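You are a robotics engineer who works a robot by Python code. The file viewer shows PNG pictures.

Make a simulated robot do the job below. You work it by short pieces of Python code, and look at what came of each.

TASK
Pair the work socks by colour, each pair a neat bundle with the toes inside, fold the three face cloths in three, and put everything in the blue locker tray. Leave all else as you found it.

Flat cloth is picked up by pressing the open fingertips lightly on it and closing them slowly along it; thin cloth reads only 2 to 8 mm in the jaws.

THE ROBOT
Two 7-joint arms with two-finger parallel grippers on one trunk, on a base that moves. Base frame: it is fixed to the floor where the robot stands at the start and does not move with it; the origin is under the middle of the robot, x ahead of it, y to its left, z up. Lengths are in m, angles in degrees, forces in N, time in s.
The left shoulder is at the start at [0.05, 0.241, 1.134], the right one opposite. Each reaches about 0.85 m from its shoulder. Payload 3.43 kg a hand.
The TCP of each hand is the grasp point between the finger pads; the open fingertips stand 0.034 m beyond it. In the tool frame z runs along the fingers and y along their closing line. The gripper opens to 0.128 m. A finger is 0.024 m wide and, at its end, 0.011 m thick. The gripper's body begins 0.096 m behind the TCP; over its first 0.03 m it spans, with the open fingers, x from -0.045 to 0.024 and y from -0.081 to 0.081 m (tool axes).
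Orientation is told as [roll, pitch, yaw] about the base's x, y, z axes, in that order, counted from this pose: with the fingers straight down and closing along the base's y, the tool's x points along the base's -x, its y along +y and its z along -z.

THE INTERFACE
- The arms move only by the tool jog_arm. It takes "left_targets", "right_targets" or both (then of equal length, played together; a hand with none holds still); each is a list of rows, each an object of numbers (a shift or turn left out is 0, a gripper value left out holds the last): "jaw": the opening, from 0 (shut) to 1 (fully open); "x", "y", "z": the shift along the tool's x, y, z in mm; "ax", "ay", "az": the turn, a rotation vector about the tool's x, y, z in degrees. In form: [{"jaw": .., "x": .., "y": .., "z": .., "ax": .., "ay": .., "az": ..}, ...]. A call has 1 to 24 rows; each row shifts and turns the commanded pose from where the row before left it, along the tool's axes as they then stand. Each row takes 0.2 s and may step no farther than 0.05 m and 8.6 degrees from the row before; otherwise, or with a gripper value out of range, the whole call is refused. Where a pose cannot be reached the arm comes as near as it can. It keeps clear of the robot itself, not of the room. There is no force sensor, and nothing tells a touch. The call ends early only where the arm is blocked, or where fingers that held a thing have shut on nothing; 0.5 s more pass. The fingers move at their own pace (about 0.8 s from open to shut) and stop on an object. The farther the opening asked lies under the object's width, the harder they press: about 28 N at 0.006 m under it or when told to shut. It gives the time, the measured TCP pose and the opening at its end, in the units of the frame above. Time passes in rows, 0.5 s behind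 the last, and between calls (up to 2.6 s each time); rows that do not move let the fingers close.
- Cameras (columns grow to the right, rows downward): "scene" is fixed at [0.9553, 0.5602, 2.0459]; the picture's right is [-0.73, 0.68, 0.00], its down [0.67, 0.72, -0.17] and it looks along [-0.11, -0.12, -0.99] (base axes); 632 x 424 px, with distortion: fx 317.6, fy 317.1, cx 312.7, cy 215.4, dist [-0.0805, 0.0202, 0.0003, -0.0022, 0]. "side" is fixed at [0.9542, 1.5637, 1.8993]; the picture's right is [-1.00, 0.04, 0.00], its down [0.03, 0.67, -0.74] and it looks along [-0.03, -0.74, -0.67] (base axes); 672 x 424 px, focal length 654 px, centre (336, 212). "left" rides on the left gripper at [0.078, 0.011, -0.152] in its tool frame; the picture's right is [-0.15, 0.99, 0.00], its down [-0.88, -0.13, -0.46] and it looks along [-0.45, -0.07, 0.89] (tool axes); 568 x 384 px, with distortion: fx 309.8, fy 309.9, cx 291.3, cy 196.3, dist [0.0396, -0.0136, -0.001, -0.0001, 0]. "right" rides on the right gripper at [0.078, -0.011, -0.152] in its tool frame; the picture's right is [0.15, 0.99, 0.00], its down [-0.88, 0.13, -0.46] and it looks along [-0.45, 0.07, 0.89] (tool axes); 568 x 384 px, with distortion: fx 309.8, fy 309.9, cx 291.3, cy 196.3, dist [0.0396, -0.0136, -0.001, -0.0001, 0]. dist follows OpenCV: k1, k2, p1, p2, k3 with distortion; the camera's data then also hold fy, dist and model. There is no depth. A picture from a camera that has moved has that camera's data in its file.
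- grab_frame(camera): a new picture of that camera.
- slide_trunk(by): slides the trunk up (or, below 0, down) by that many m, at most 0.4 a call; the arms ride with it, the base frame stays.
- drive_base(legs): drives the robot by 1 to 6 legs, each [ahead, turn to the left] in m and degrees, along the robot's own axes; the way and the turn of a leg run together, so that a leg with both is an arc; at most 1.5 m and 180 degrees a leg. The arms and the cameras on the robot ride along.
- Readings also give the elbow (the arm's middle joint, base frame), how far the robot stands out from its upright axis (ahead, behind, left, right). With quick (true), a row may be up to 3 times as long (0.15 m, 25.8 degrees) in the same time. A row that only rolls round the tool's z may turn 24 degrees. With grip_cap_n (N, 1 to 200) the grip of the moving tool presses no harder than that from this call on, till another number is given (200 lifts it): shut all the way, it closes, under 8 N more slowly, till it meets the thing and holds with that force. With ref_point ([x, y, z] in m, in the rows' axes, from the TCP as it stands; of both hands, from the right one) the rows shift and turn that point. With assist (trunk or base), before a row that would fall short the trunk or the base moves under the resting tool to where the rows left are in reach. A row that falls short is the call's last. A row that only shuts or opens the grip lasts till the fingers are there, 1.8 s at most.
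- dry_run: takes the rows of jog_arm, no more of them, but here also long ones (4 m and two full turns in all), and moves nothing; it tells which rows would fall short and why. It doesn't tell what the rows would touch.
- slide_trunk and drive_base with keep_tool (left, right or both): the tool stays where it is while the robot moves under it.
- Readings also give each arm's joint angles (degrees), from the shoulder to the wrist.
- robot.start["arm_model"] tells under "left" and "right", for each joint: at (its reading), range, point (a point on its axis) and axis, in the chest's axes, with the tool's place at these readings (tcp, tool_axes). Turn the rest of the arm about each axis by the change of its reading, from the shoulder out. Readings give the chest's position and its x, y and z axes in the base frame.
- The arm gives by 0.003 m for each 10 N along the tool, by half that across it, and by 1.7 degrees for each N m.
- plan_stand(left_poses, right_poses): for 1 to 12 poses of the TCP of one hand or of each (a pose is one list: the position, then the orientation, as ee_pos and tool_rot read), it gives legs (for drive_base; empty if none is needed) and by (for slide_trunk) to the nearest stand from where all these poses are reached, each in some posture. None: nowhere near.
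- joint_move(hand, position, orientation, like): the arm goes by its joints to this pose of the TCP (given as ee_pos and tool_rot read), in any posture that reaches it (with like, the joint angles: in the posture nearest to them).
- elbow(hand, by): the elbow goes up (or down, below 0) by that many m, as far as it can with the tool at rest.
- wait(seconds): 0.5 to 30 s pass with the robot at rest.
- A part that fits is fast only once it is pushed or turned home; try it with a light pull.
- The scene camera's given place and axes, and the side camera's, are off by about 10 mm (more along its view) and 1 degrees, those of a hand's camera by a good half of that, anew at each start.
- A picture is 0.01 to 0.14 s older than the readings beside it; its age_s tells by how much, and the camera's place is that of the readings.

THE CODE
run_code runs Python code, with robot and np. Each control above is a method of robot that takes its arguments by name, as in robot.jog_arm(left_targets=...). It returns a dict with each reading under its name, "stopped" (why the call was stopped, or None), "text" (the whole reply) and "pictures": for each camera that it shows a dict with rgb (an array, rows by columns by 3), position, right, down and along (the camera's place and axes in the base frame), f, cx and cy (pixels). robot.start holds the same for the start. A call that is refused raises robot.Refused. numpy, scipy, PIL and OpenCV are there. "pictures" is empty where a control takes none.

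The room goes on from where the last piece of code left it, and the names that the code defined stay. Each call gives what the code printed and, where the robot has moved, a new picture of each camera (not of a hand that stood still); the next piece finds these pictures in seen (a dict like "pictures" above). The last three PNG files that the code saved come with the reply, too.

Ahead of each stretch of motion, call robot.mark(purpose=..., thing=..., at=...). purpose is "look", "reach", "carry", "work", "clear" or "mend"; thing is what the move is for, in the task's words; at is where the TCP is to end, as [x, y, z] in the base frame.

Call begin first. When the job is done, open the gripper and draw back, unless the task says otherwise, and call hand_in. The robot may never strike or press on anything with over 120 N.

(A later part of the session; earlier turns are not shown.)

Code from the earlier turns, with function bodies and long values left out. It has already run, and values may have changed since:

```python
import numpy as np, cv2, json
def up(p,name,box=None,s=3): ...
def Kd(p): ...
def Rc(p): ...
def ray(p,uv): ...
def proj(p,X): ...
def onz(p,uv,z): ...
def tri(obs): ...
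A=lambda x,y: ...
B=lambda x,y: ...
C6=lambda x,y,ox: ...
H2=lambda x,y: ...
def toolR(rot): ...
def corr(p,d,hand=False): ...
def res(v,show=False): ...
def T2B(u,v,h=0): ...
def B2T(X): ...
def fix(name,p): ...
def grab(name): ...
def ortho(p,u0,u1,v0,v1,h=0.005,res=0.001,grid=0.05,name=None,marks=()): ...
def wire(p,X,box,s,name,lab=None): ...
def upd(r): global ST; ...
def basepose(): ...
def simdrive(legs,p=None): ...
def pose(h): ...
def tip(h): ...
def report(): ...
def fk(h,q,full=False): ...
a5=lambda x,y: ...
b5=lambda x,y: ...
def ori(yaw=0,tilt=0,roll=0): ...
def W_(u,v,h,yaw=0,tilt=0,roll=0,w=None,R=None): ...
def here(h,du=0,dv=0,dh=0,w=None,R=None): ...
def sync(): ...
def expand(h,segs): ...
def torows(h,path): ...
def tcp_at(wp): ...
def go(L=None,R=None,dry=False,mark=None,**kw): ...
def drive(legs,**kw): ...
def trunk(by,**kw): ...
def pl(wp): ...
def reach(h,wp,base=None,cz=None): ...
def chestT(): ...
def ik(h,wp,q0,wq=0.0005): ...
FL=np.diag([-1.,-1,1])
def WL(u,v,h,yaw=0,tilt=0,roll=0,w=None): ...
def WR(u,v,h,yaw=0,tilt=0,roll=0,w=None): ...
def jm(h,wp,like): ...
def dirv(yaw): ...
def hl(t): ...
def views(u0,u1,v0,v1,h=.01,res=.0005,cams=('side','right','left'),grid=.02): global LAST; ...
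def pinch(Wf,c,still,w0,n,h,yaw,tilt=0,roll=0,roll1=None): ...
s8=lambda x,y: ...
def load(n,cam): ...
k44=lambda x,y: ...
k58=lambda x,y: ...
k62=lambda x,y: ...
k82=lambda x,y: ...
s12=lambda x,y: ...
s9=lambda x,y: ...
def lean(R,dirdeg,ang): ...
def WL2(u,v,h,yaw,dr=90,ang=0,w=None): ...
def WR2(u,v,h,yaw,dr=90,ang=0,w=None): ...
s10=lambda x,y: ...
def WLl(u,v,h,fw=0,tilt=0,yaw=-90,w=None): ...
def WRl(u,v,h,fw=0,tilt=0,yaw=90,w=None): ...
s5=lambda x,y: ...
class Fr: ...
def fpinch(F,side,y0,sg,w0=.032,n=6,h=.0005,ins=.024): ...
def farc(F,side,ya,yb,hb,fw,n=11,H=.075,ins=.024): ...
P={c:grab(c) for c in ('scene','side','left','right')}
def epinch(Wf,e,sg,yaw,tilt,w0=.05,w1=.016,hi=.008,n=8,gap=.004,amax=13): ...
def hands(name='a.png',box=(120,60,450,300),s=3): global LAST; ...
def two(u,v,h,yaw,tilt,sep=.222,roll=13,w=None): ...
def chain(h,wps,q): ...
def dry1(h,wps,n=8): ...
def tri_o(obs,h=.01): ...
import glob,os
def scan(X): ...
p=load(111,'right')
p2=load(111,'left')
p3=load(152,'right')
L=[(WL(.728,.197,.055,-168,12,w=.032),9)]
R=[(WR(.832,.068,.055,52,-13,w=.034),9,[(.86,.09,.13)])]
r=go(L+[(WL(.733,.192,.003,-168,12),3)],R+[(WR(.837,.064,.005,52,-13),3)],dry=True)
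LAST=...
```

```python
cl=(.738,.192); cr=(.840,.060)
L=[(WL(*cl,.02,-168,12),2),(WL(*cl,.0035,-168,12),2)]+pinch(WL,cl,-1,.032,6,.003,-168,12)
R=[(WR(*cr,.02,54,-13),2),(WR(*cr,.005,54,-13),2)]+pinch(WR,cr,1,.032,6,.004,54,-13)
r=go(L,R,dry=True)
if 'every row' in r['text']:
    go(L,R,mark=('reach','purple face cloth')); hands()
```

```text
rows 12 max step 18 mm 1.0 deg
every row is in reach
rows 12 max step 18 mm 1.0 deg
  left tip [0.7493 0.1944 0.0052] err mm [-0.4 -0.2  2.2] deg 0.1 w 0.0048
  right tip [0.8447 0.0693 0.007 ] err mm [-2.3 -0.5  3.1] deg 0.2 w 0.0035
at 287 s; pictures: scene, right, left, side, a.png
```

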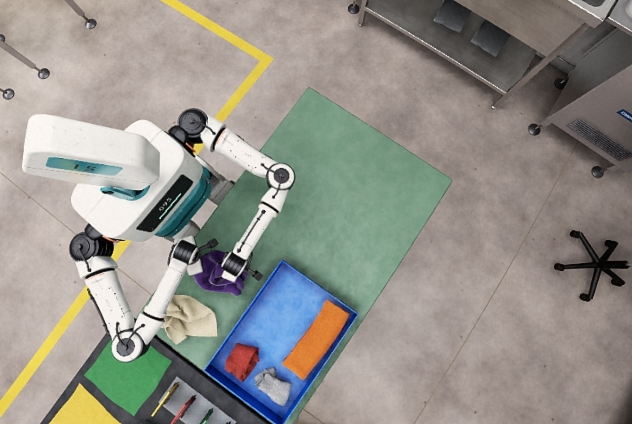

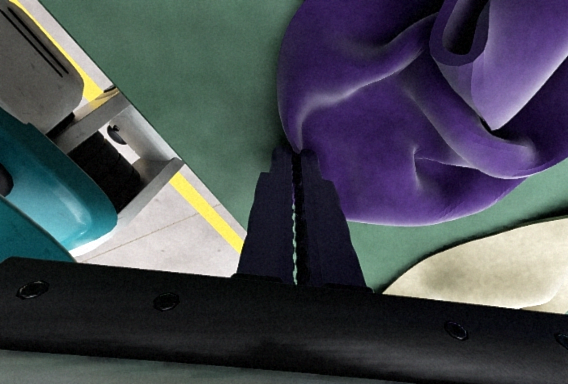

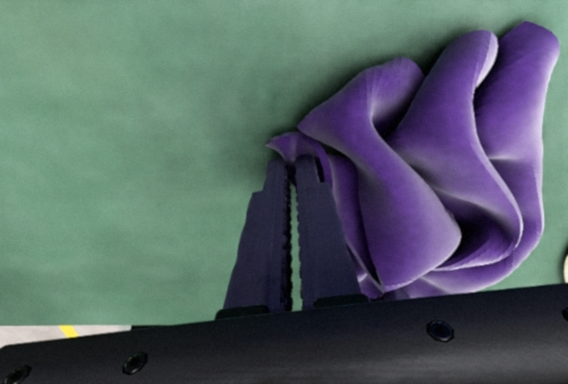

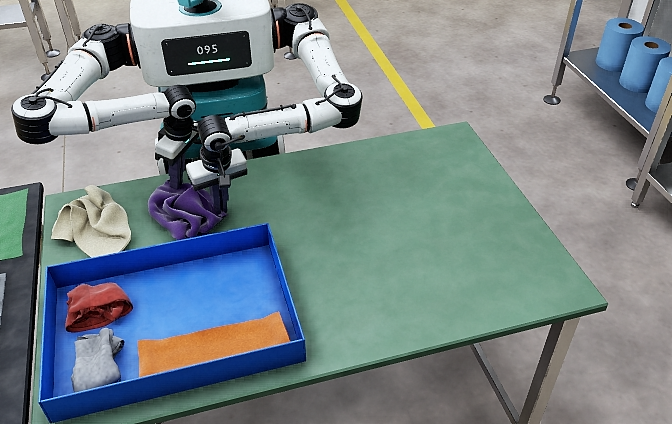

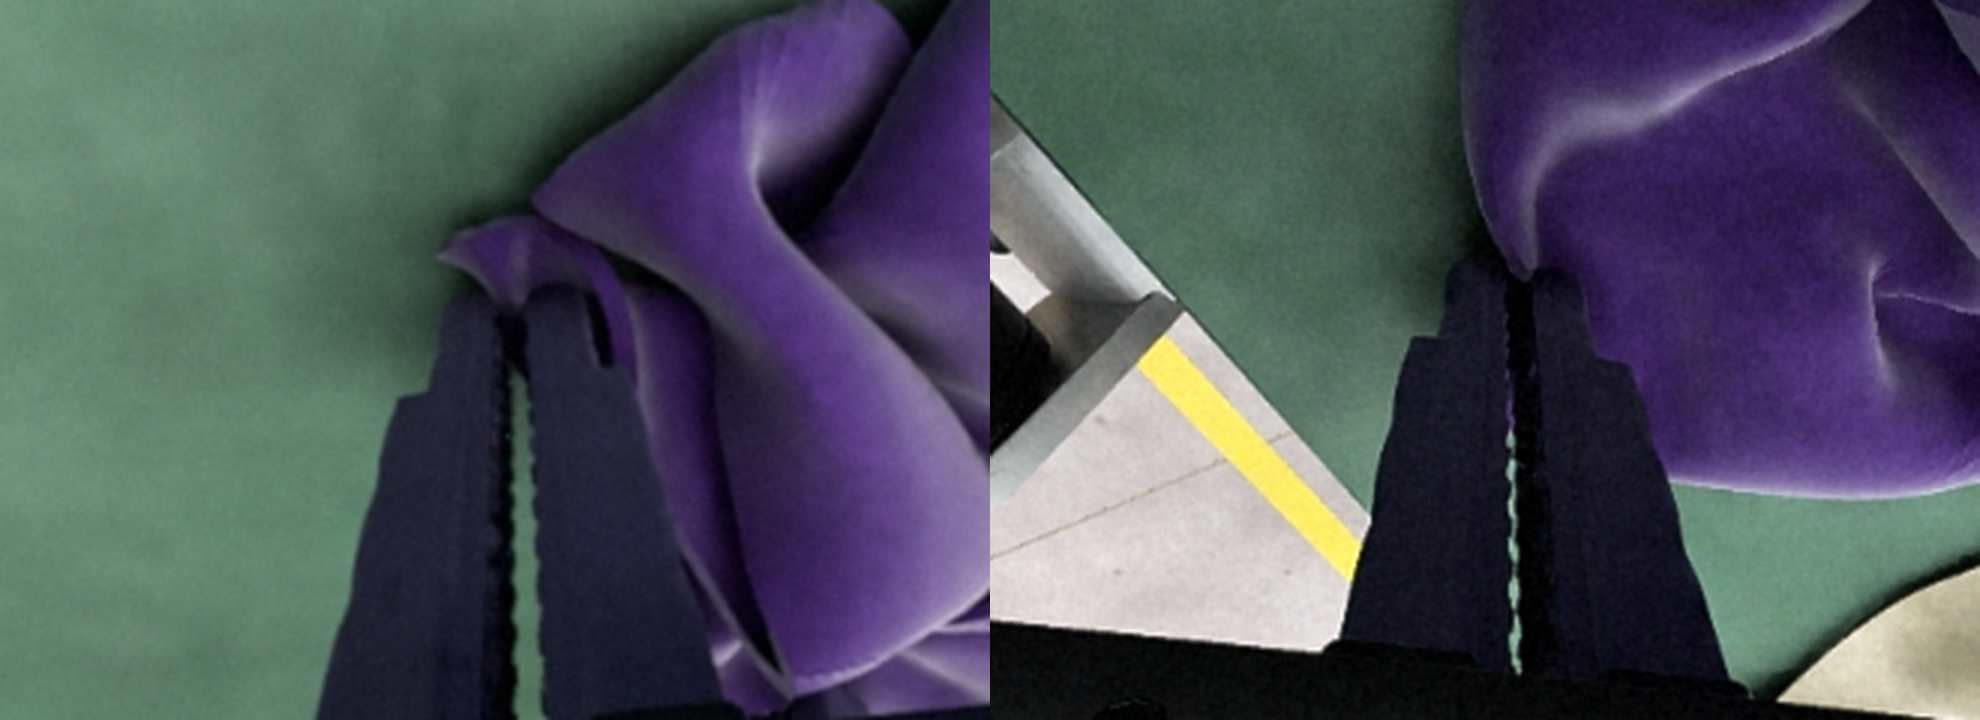

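```python
def pair(u,v,h,d=0,sep=.24,fw=0,tl=8,tr=5,w=None,dl=0,dr=0):
    e=dirv(d)*sep/2
    return (W_(u-e[0],v-e[1],h,w=w,R=lean(ori(-90+d+dl,tl),90+d,fw)), W_(u+e[0],v+e[1],h,w=w,R=lean(ori(90+d+dr,tr)@FL,90+d,fw)))
a1,b1=pair(.765,.175,.17,-42,.175,6,12,-6,dl=-12,dr=8)
a2,b2=pair(.59,.30,.35,-16.4,.188,22,10,6)
L=[(a1,7),(a2,9)]; R=[(b1,7),(b2,9)]
r=go(L,R,dry=True)
if 'every row' in r['text']:
    go(L,R,mark=('carry','purple face cloth')); hands(box=(60,0,508,300),s=2); up(LAST['side'],'b.png',(170,20,420,260),4)
```

```text
rows 16 max step 32 mm 4.6 deg
every row is in reach
rows 16 max step 32 mm 4.6 deg
  left tip [0.5012 0.3252 0.351 ] err mm [ 1.  -1.3  0.9] deg 0.7 w 0.0048
  right tip [0.6768 0.2744 0.3509] err mm [-3.3  0.9  0.8] deg 0.2 w 0.0029
at 292 s; pictures: scene, right, left, side, a.png, b.png
```

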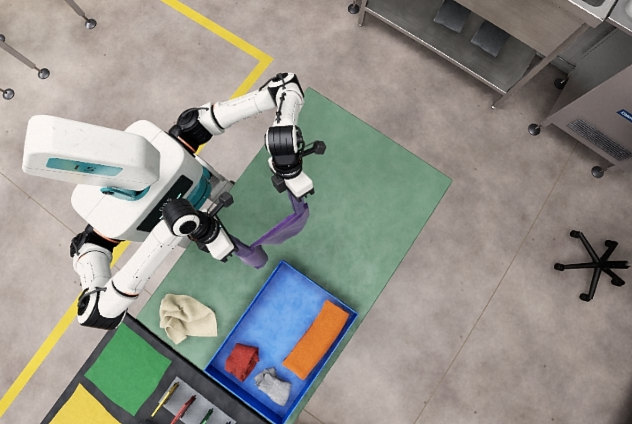

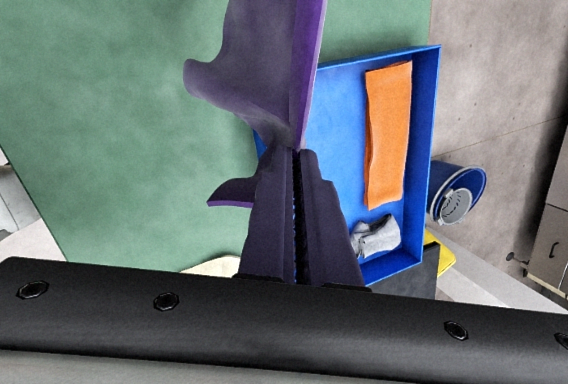

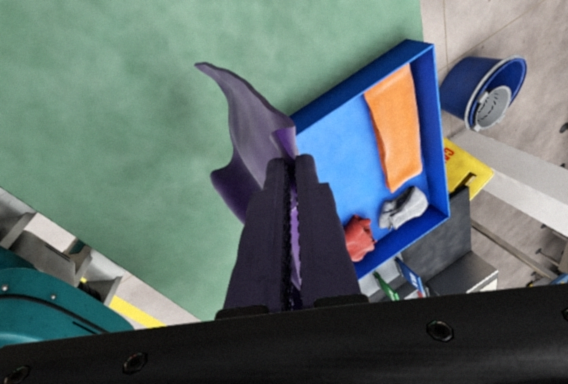

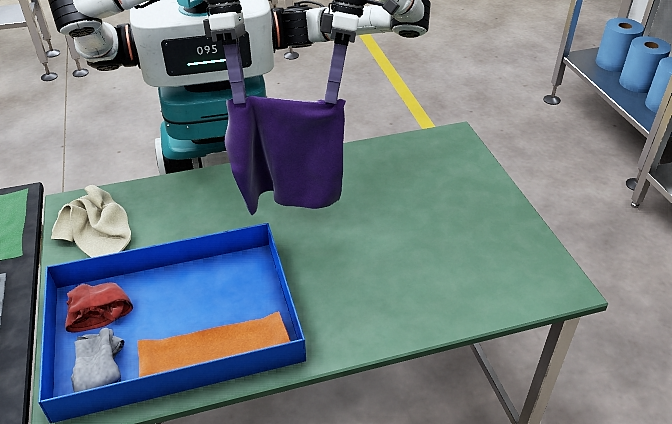

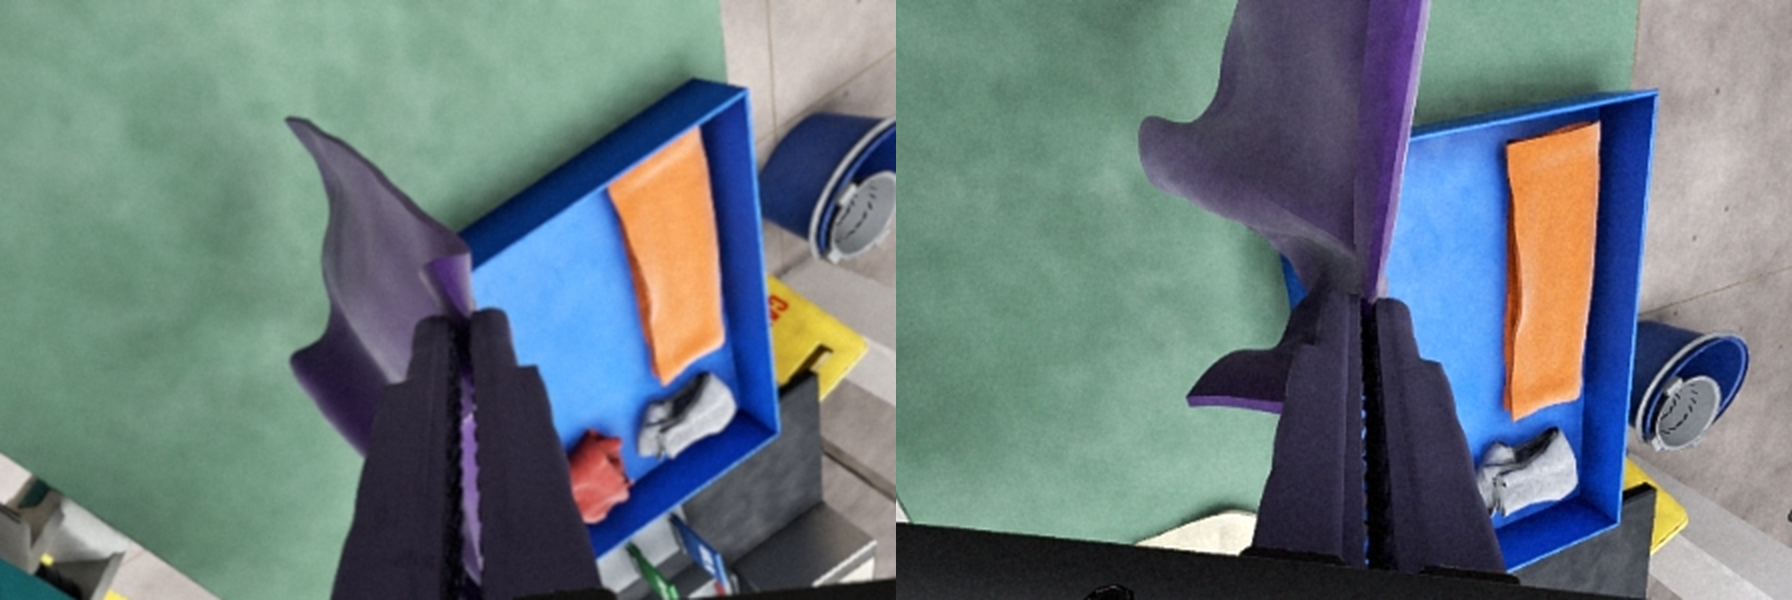

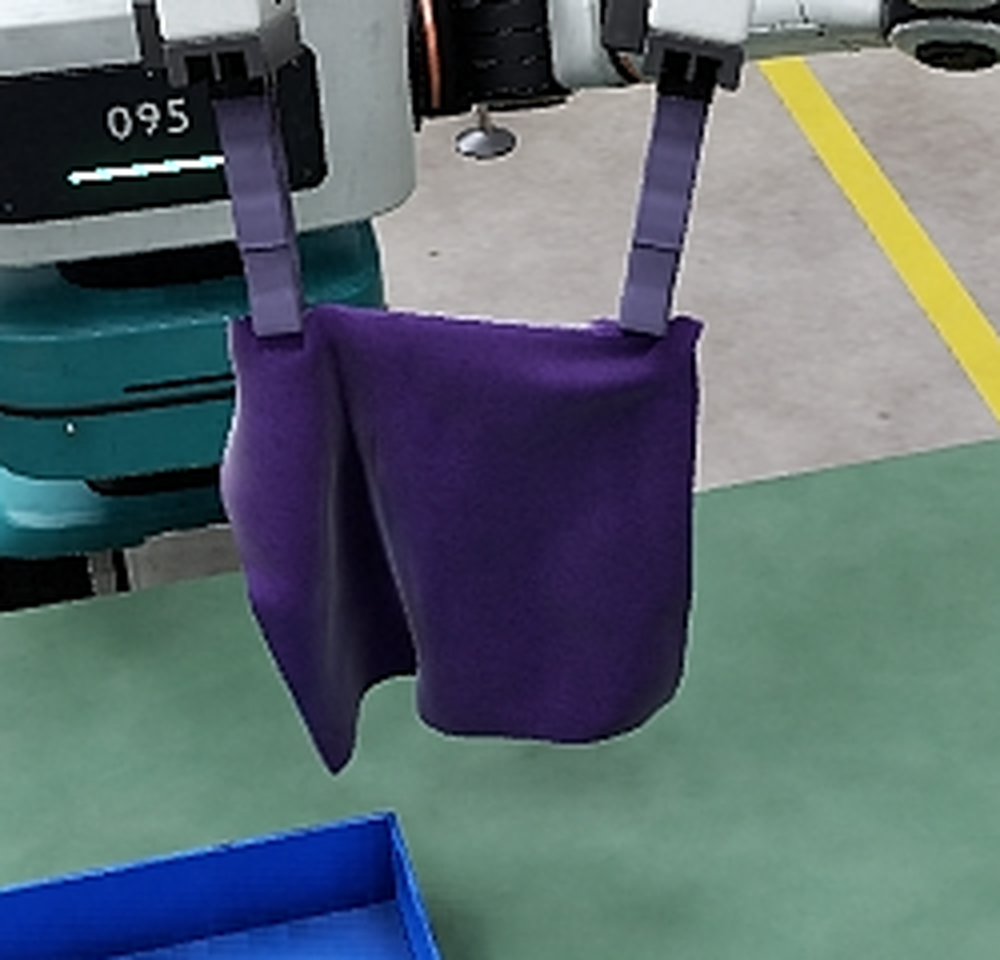

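```python
a,b=pair(.575,.305,.36,-12,.178,24,9,8)
go([(a,2)],[(b,2)],mark=('carry','purple face cloth'))
robot.mark(purpose='carry',thing='purple face cloth',at=[float(x) for x in T2B(.53,.25,.39)])
drive([[0,17]])
hands(box=(60,0,508,300),s=2); up(LAST['side'],'b.png',(230,10,480,250),4); LAST['scene']=grab('scene'); up(LAST['scene'],'c.png',(200,110,380,290),5)
```

```text
rows 2 max step 11 mm 2.9 deg
  left tip [0.4886 0.3233 0.3603] err mm [ 0.6 -0.2  0.2] deg 0.2 w 0.0048
  right tip [0.6611 0.2867 0.3607] err mm [-0.8  0.2  0.6] deg 0.3 w 0.0029
[]
t 295.9 base [  0.702  -0.162 104.078] chest z 1.1325 out [0.49, 0.28, 0.55, 0.3]
left tip [0.3565 0.2394 0.3598] z [ 0.12  0.42 -0.9 ] y [-0.08  0.91  0.41] w 0.0048 q [114.8, 52.3, -66.4, 96.2, 103.9, -105.8, -50.1] elb [ 0.18 -0.05  0.41]
right tip [0.5327 0.2557 0.3602] z [-0.18  0.39 -0.9 ] y [-0.08  0.91  0.41] w 0.0029 q [129.6, 3.6, -81.6, 79.6, -76.3, 97.3, -2.9] elb [0.87 0.18 0.51]
at 299 s; pictures: scene, right, left, side, a.png, b.png, c.png
```

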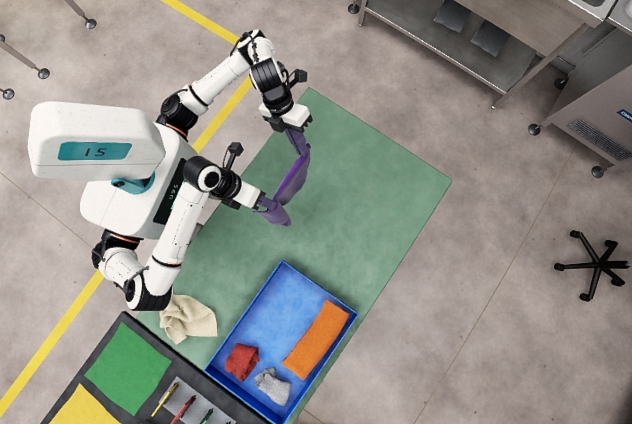

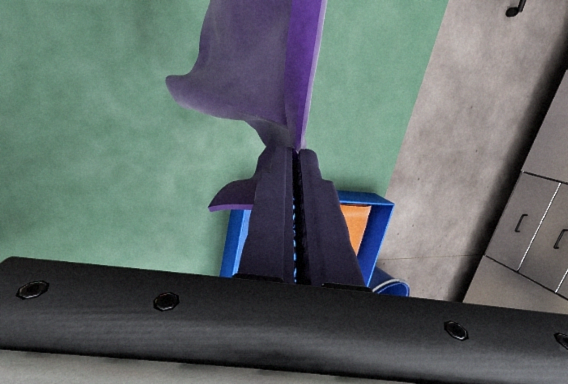

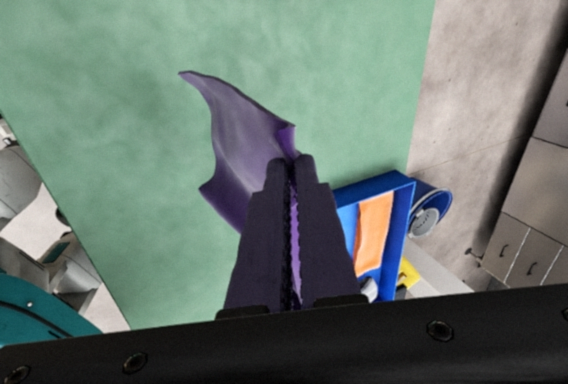

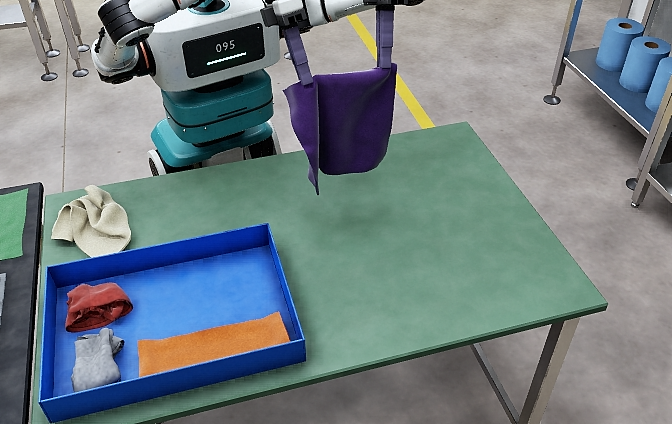

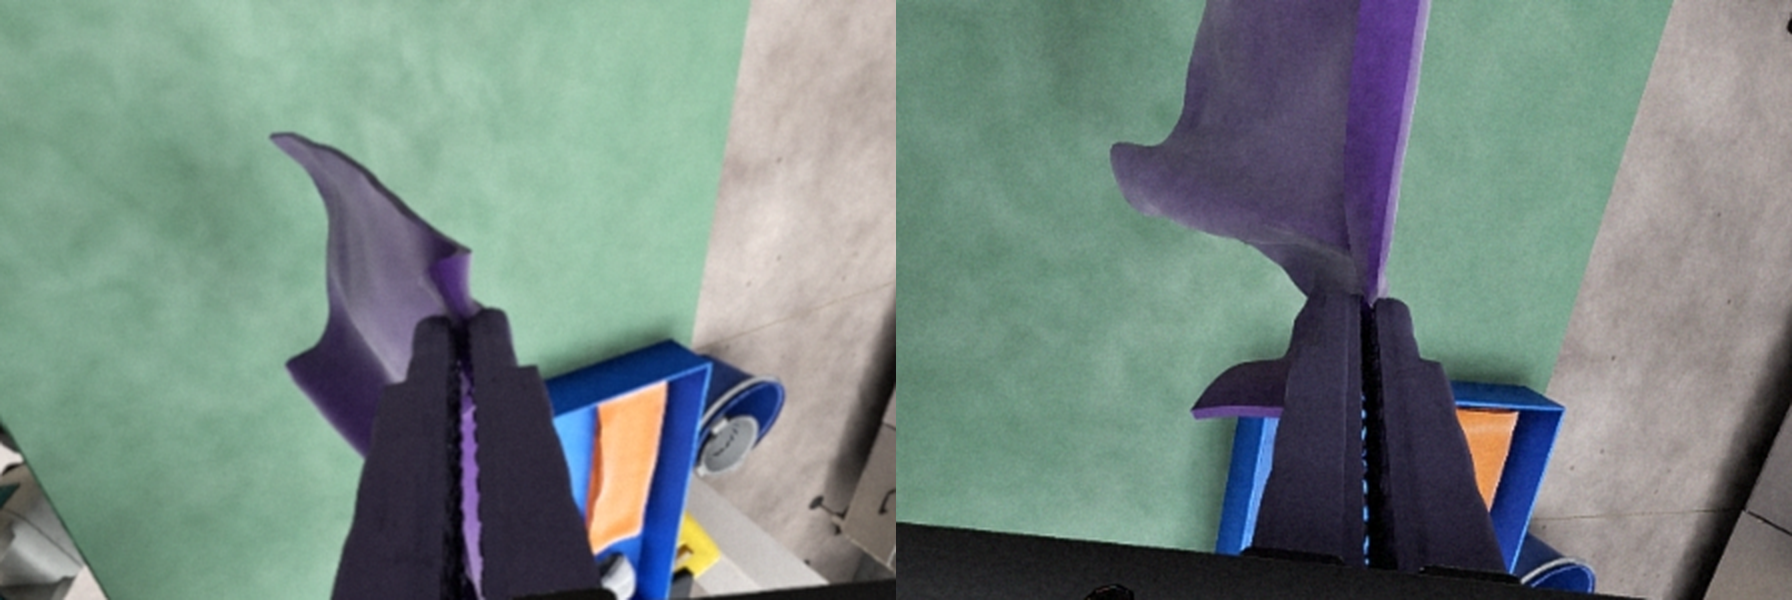

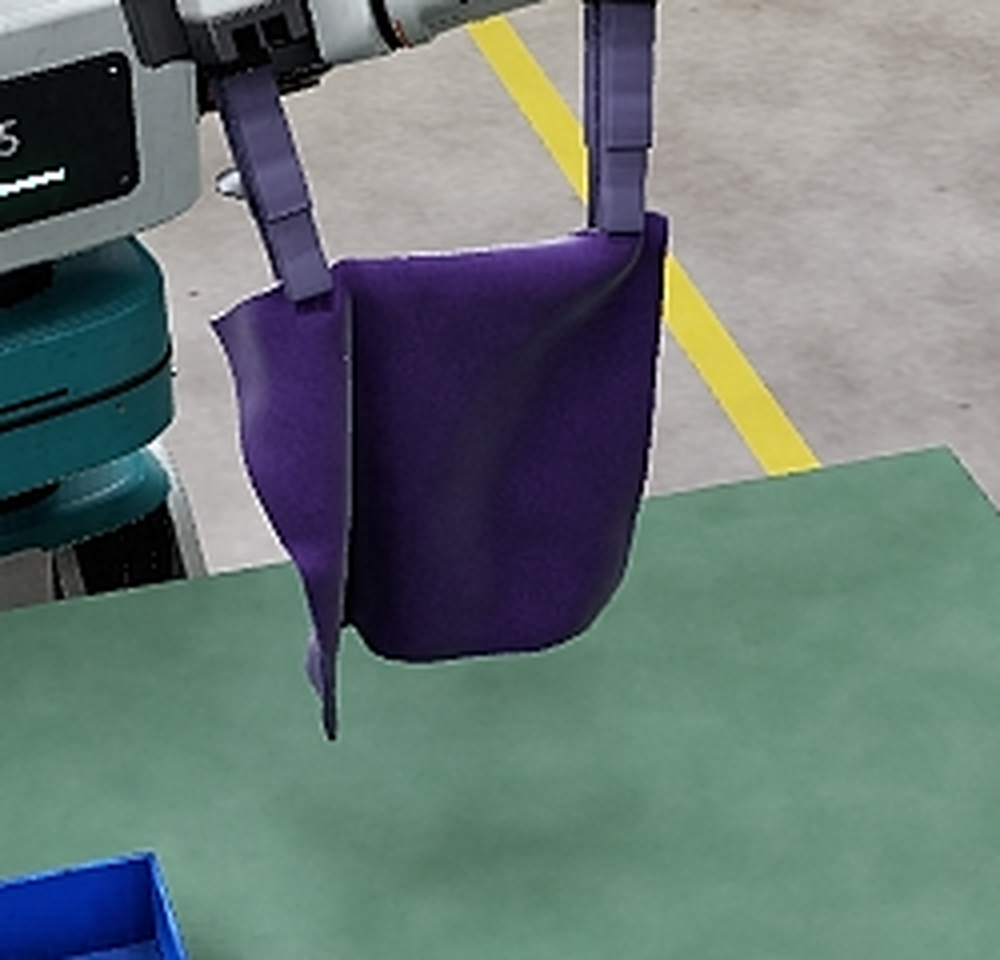

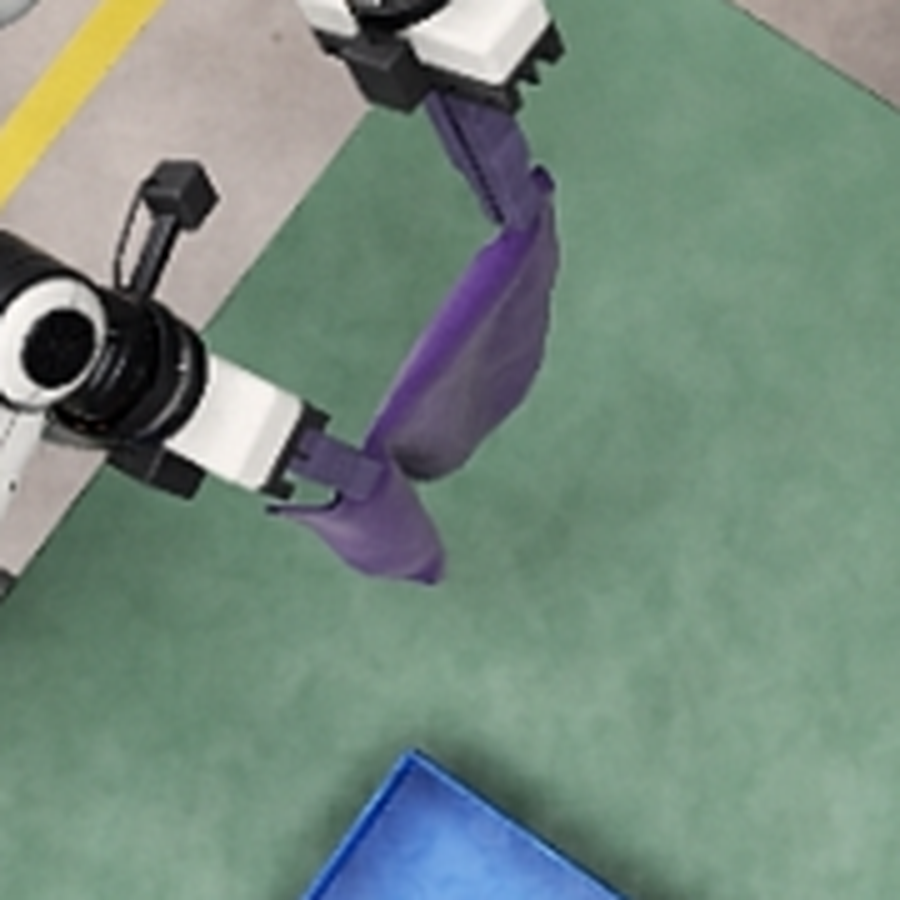

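```python
print(tri([(LAST['side'],(313,195)),(LAST['scene'],(287,226))]))
print(tri([(LAST['side'],(283.2,90)),(LAST['scene'],(253.6,212)),(LAST['right'],(60+(1192-896)/2,412/2))]))
a0,b0=pair(.475,.42,.325,8,.178,28,9,10)
a1,b1=pair(.455,.16,.11,8,.18,25,9,12)
a2,b2=pair(.410,.115,.025,8,.18,22,8,14)
r=go([(a0,6),(a1,12),(a2,6)],[(b0,6),(b1,12),(b2,6)],dry=True)
```

```text
(array([0.9428, 0.3935, 0.8983]), [array([-1.4,  0.1]), array([ 0.7, -0.6])])
(array([0.9961, 0.3319, 1.1461]), [array([-0.1,  0.1]), array([-0.8, -0. ]), array([ 2.9, -2.2])])
rows 24 max step 30 mm 1.0 deg
every row is in reach
at 302 s; pictures: scene, side
```

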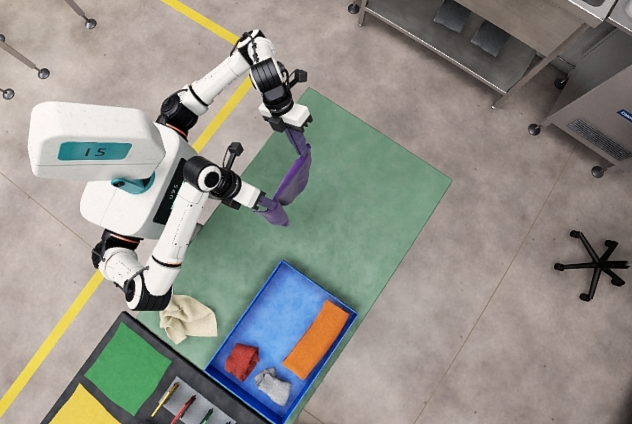

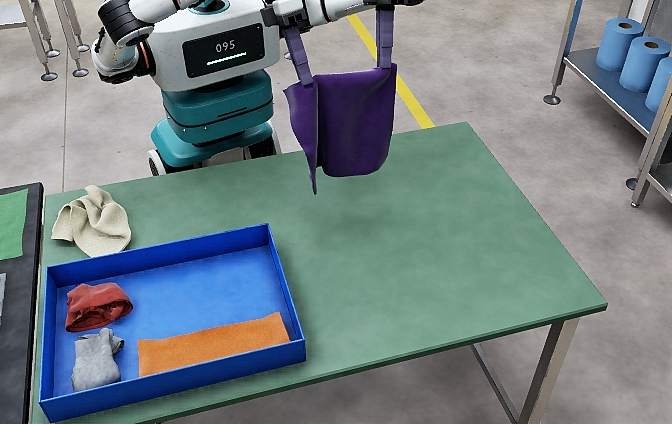

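```python
a0,b0=pair(.47,.425,.305,8,.178,28,9,10)
a1,b1=pair(.452,.165,.115,8,.18,28,9,12)
L=[(a0,7,[(.375,.40,.35)]),(a1,13)]; R=[(b0,7,[(.55,.42,.35)]),(b1,13)]
go(L,R,mark=('work','purple face cloth'))
hands(box=(60,0,508,300),s=2); up(LAST['side'],'b.png',(230,70,480,280),4); LAST['scene']=grab('scene'); up(LAST['scene'],'c.png',(200,110,380,290),5)
```

```text
rows 20 max step 28 mm 0.8 deg
  left tip [0.3638 0.1518 0.1147] err mm [ 0.8 -0.7 -0.4] deg 0.3 w 0.0048
  right tip [0.5408 0.1768 0.1149] err mm [-0.2 -0.8 -0.2] deg 0.4 w 0.0029
at 308 s; pictures: scene, right, left, side, a.png, b.png, c.png
```

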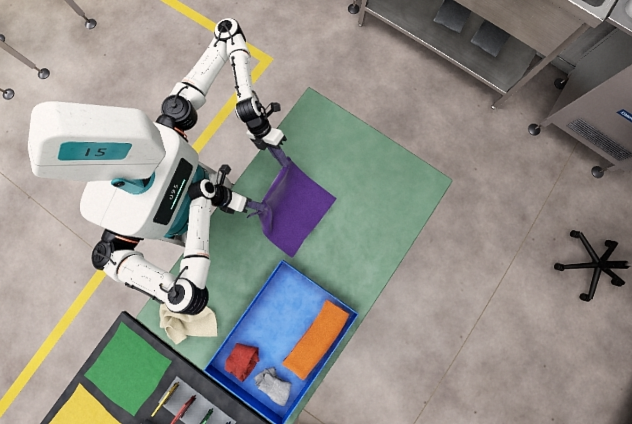

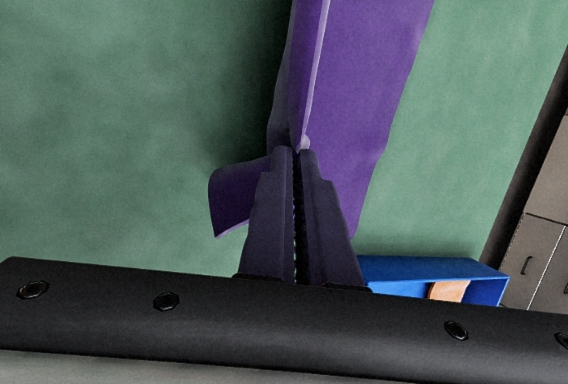

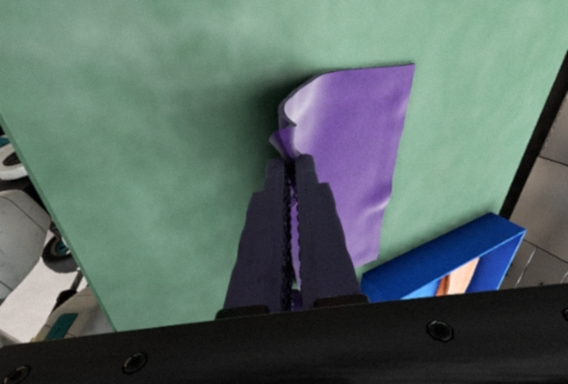

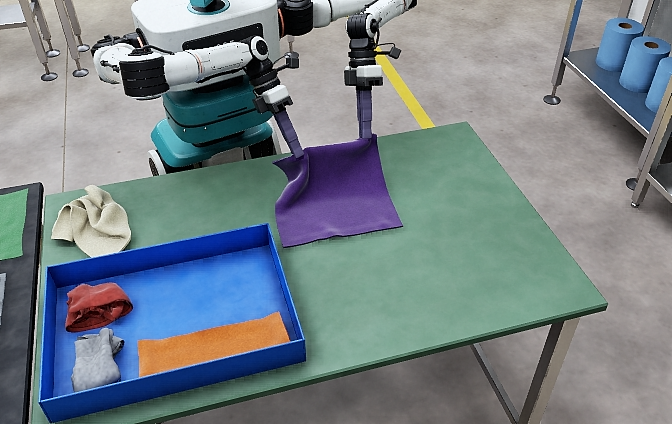

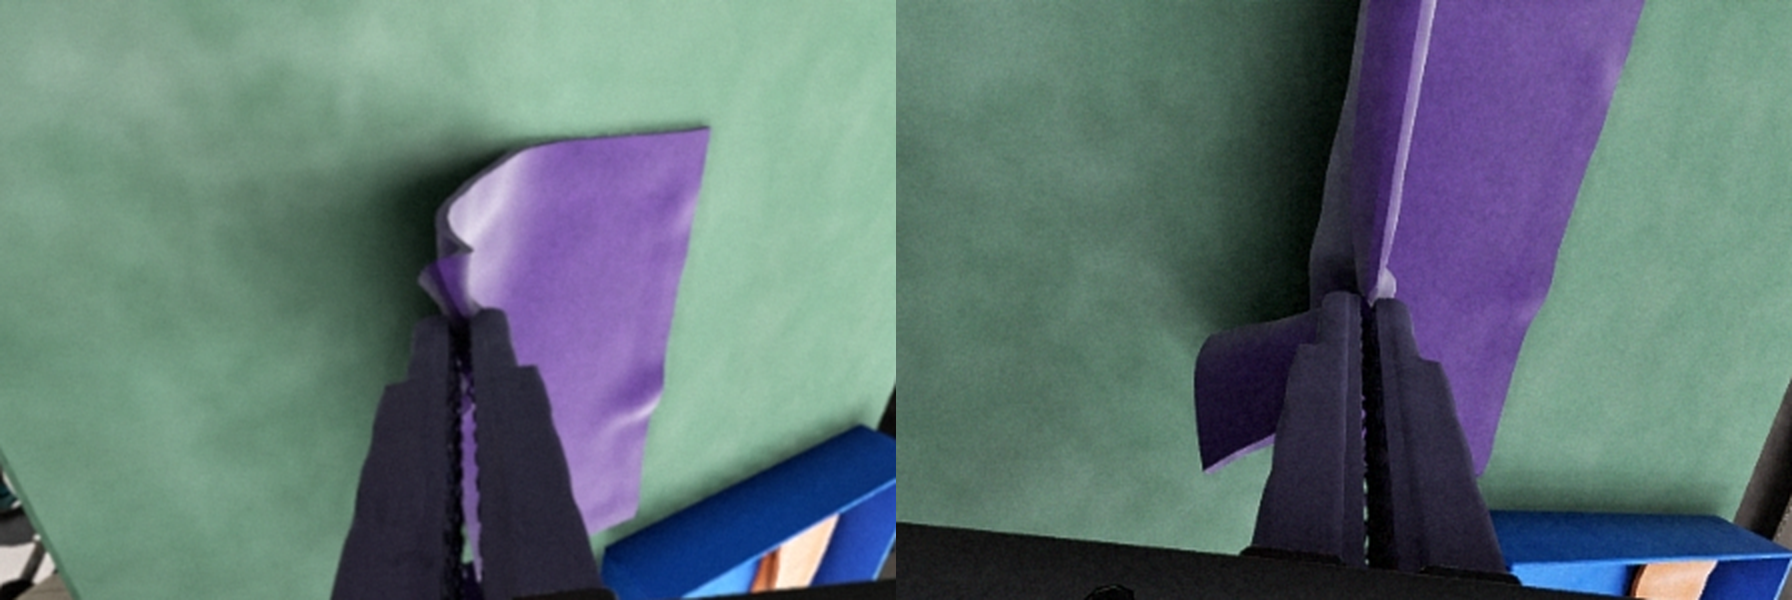

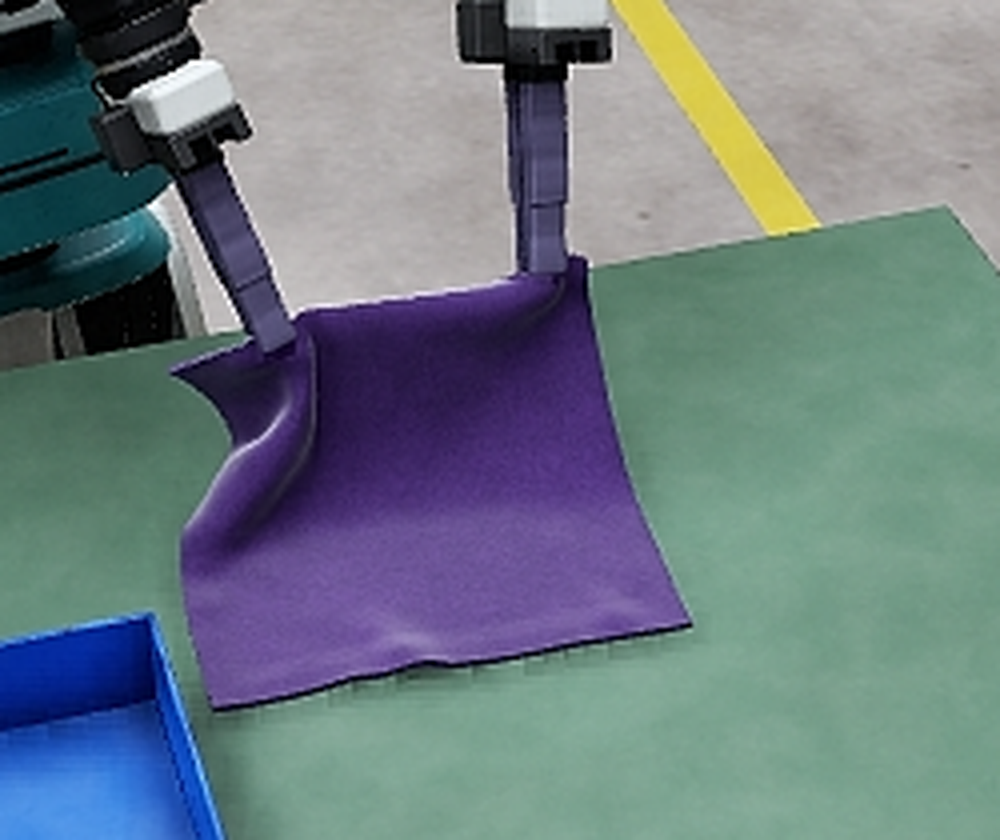

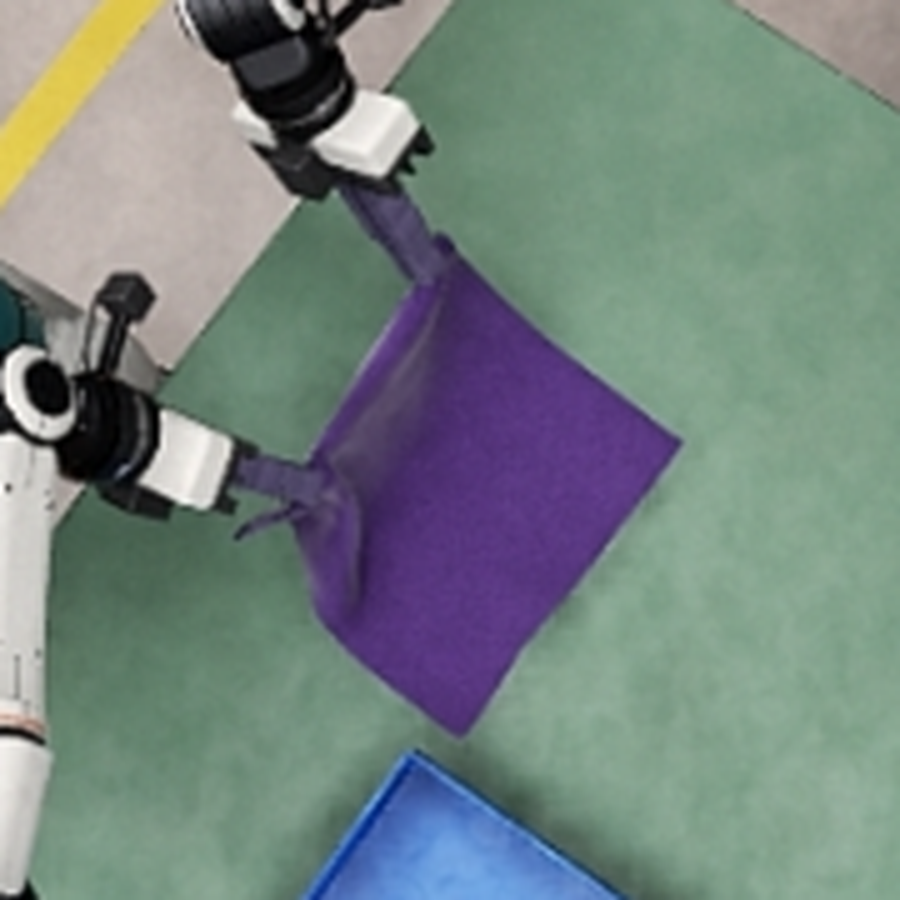

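```python
X,e=tri([(LAST['side'],(272.5,163)),(LAST['scene'],(247,218)),(LAST['right'],(215,237))]); print(B2T(X),e)
ortho(LAST['side'],.25,.70,.02,.45,h=.004,res=.0006,grid=.02,name='c.png')
a2,b2=pair(.422,.115,.06,7,.18,30,9,12,dr=12)
r=go([(a2,6)],[(b2,6)],dry=True)
if 'every row' in r['text']:
    go([(a2,6)],[(b2,6)],mark=('work','purple face cloth'))
    hands(box=(60,0,508,300),s=2); up(LAST['side'],'b.png',(230,70,480,280),4); LAST['scene']=grab('scene'); up(LAST['scene'],'c.png',(200,110,380,290),5)
```

```text
[0.6019 0.1491 0.0853] [array([-0.6, -0.2]), array([-0.4,  0.3]), array([ 2.3, -4.2])]
rows 6 max step 14 mm 1.9 deg
left hand would fall short: row 2, 3, 4, 5, 6 (row 2: joint 4 at its end (1 is at the shoulder); short by 0.014 m and 1.0 degrees; the last pose is in reach with the trunk moved by -0.15 m; with assist the robot looks for a place from which the rows are in reach)
at 308 s; pictures: scene, side, c.png
```

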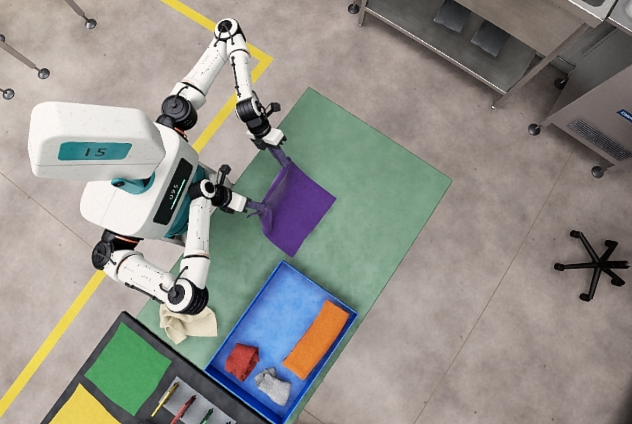

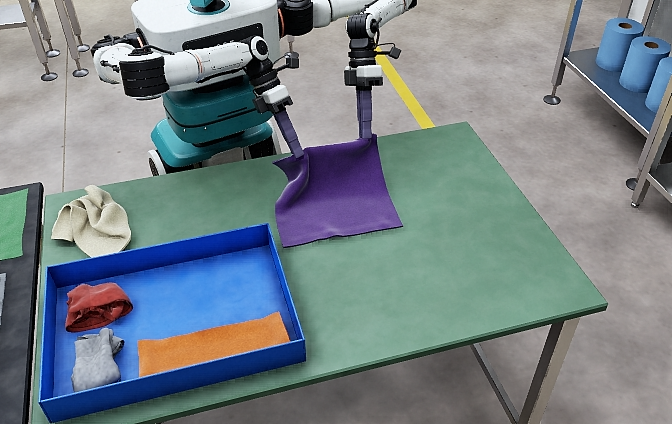

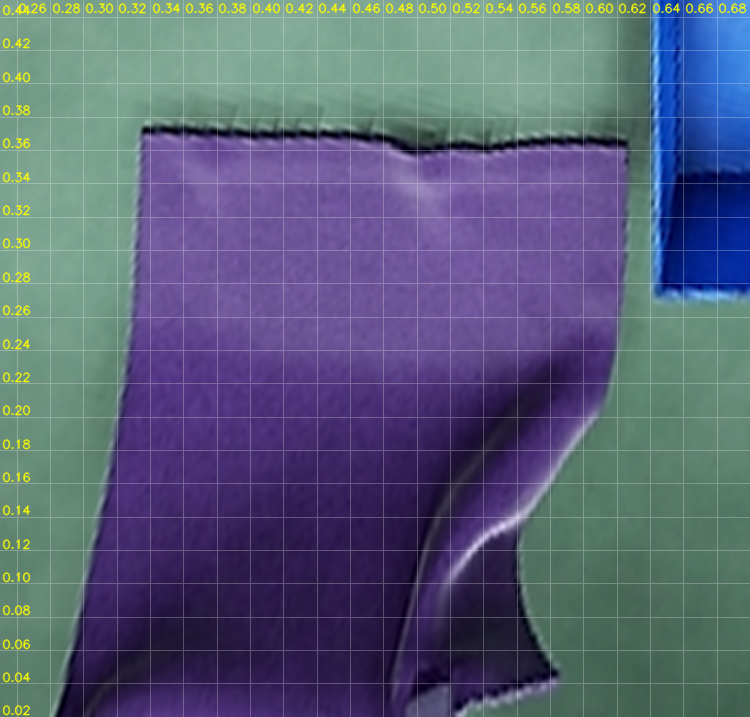

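```python
a2,b2=pair(.432,.105,.052,3,.18,13,8,12,dr=10)
r=go([(a2,6)],[(b2,6)],dry=True)
if 'every row' in r['text']:
    go([(a2,6)],[(b2,6)],mark=('work','purple face cloth'))
    hands(box=(60,0,508,300),s=2); up(LAST['side'],'b.png',(230,70,480,280),4); LAST['scene']=grab('scene'); up(LAST['scene'],'c.png',(200,110,380,290),5)
```

```text
rows 6 max step 15 mm 2.7 deg
every row is in reach
rows 6 max step 15 mm 2.7 deg
  left tip [0.3421 0.0998 0.0516] err mm [-0.1 -0.4 -0.4] deg 0.4 w 0.0045
  right tip [0.5208 0.1093 0.0515] err mm [-1.  -0.5 -0.5] deg 0.2 w 0.0029
at 310 s; pictures: scene, right, left, side, a.png, b.png, c.png
```

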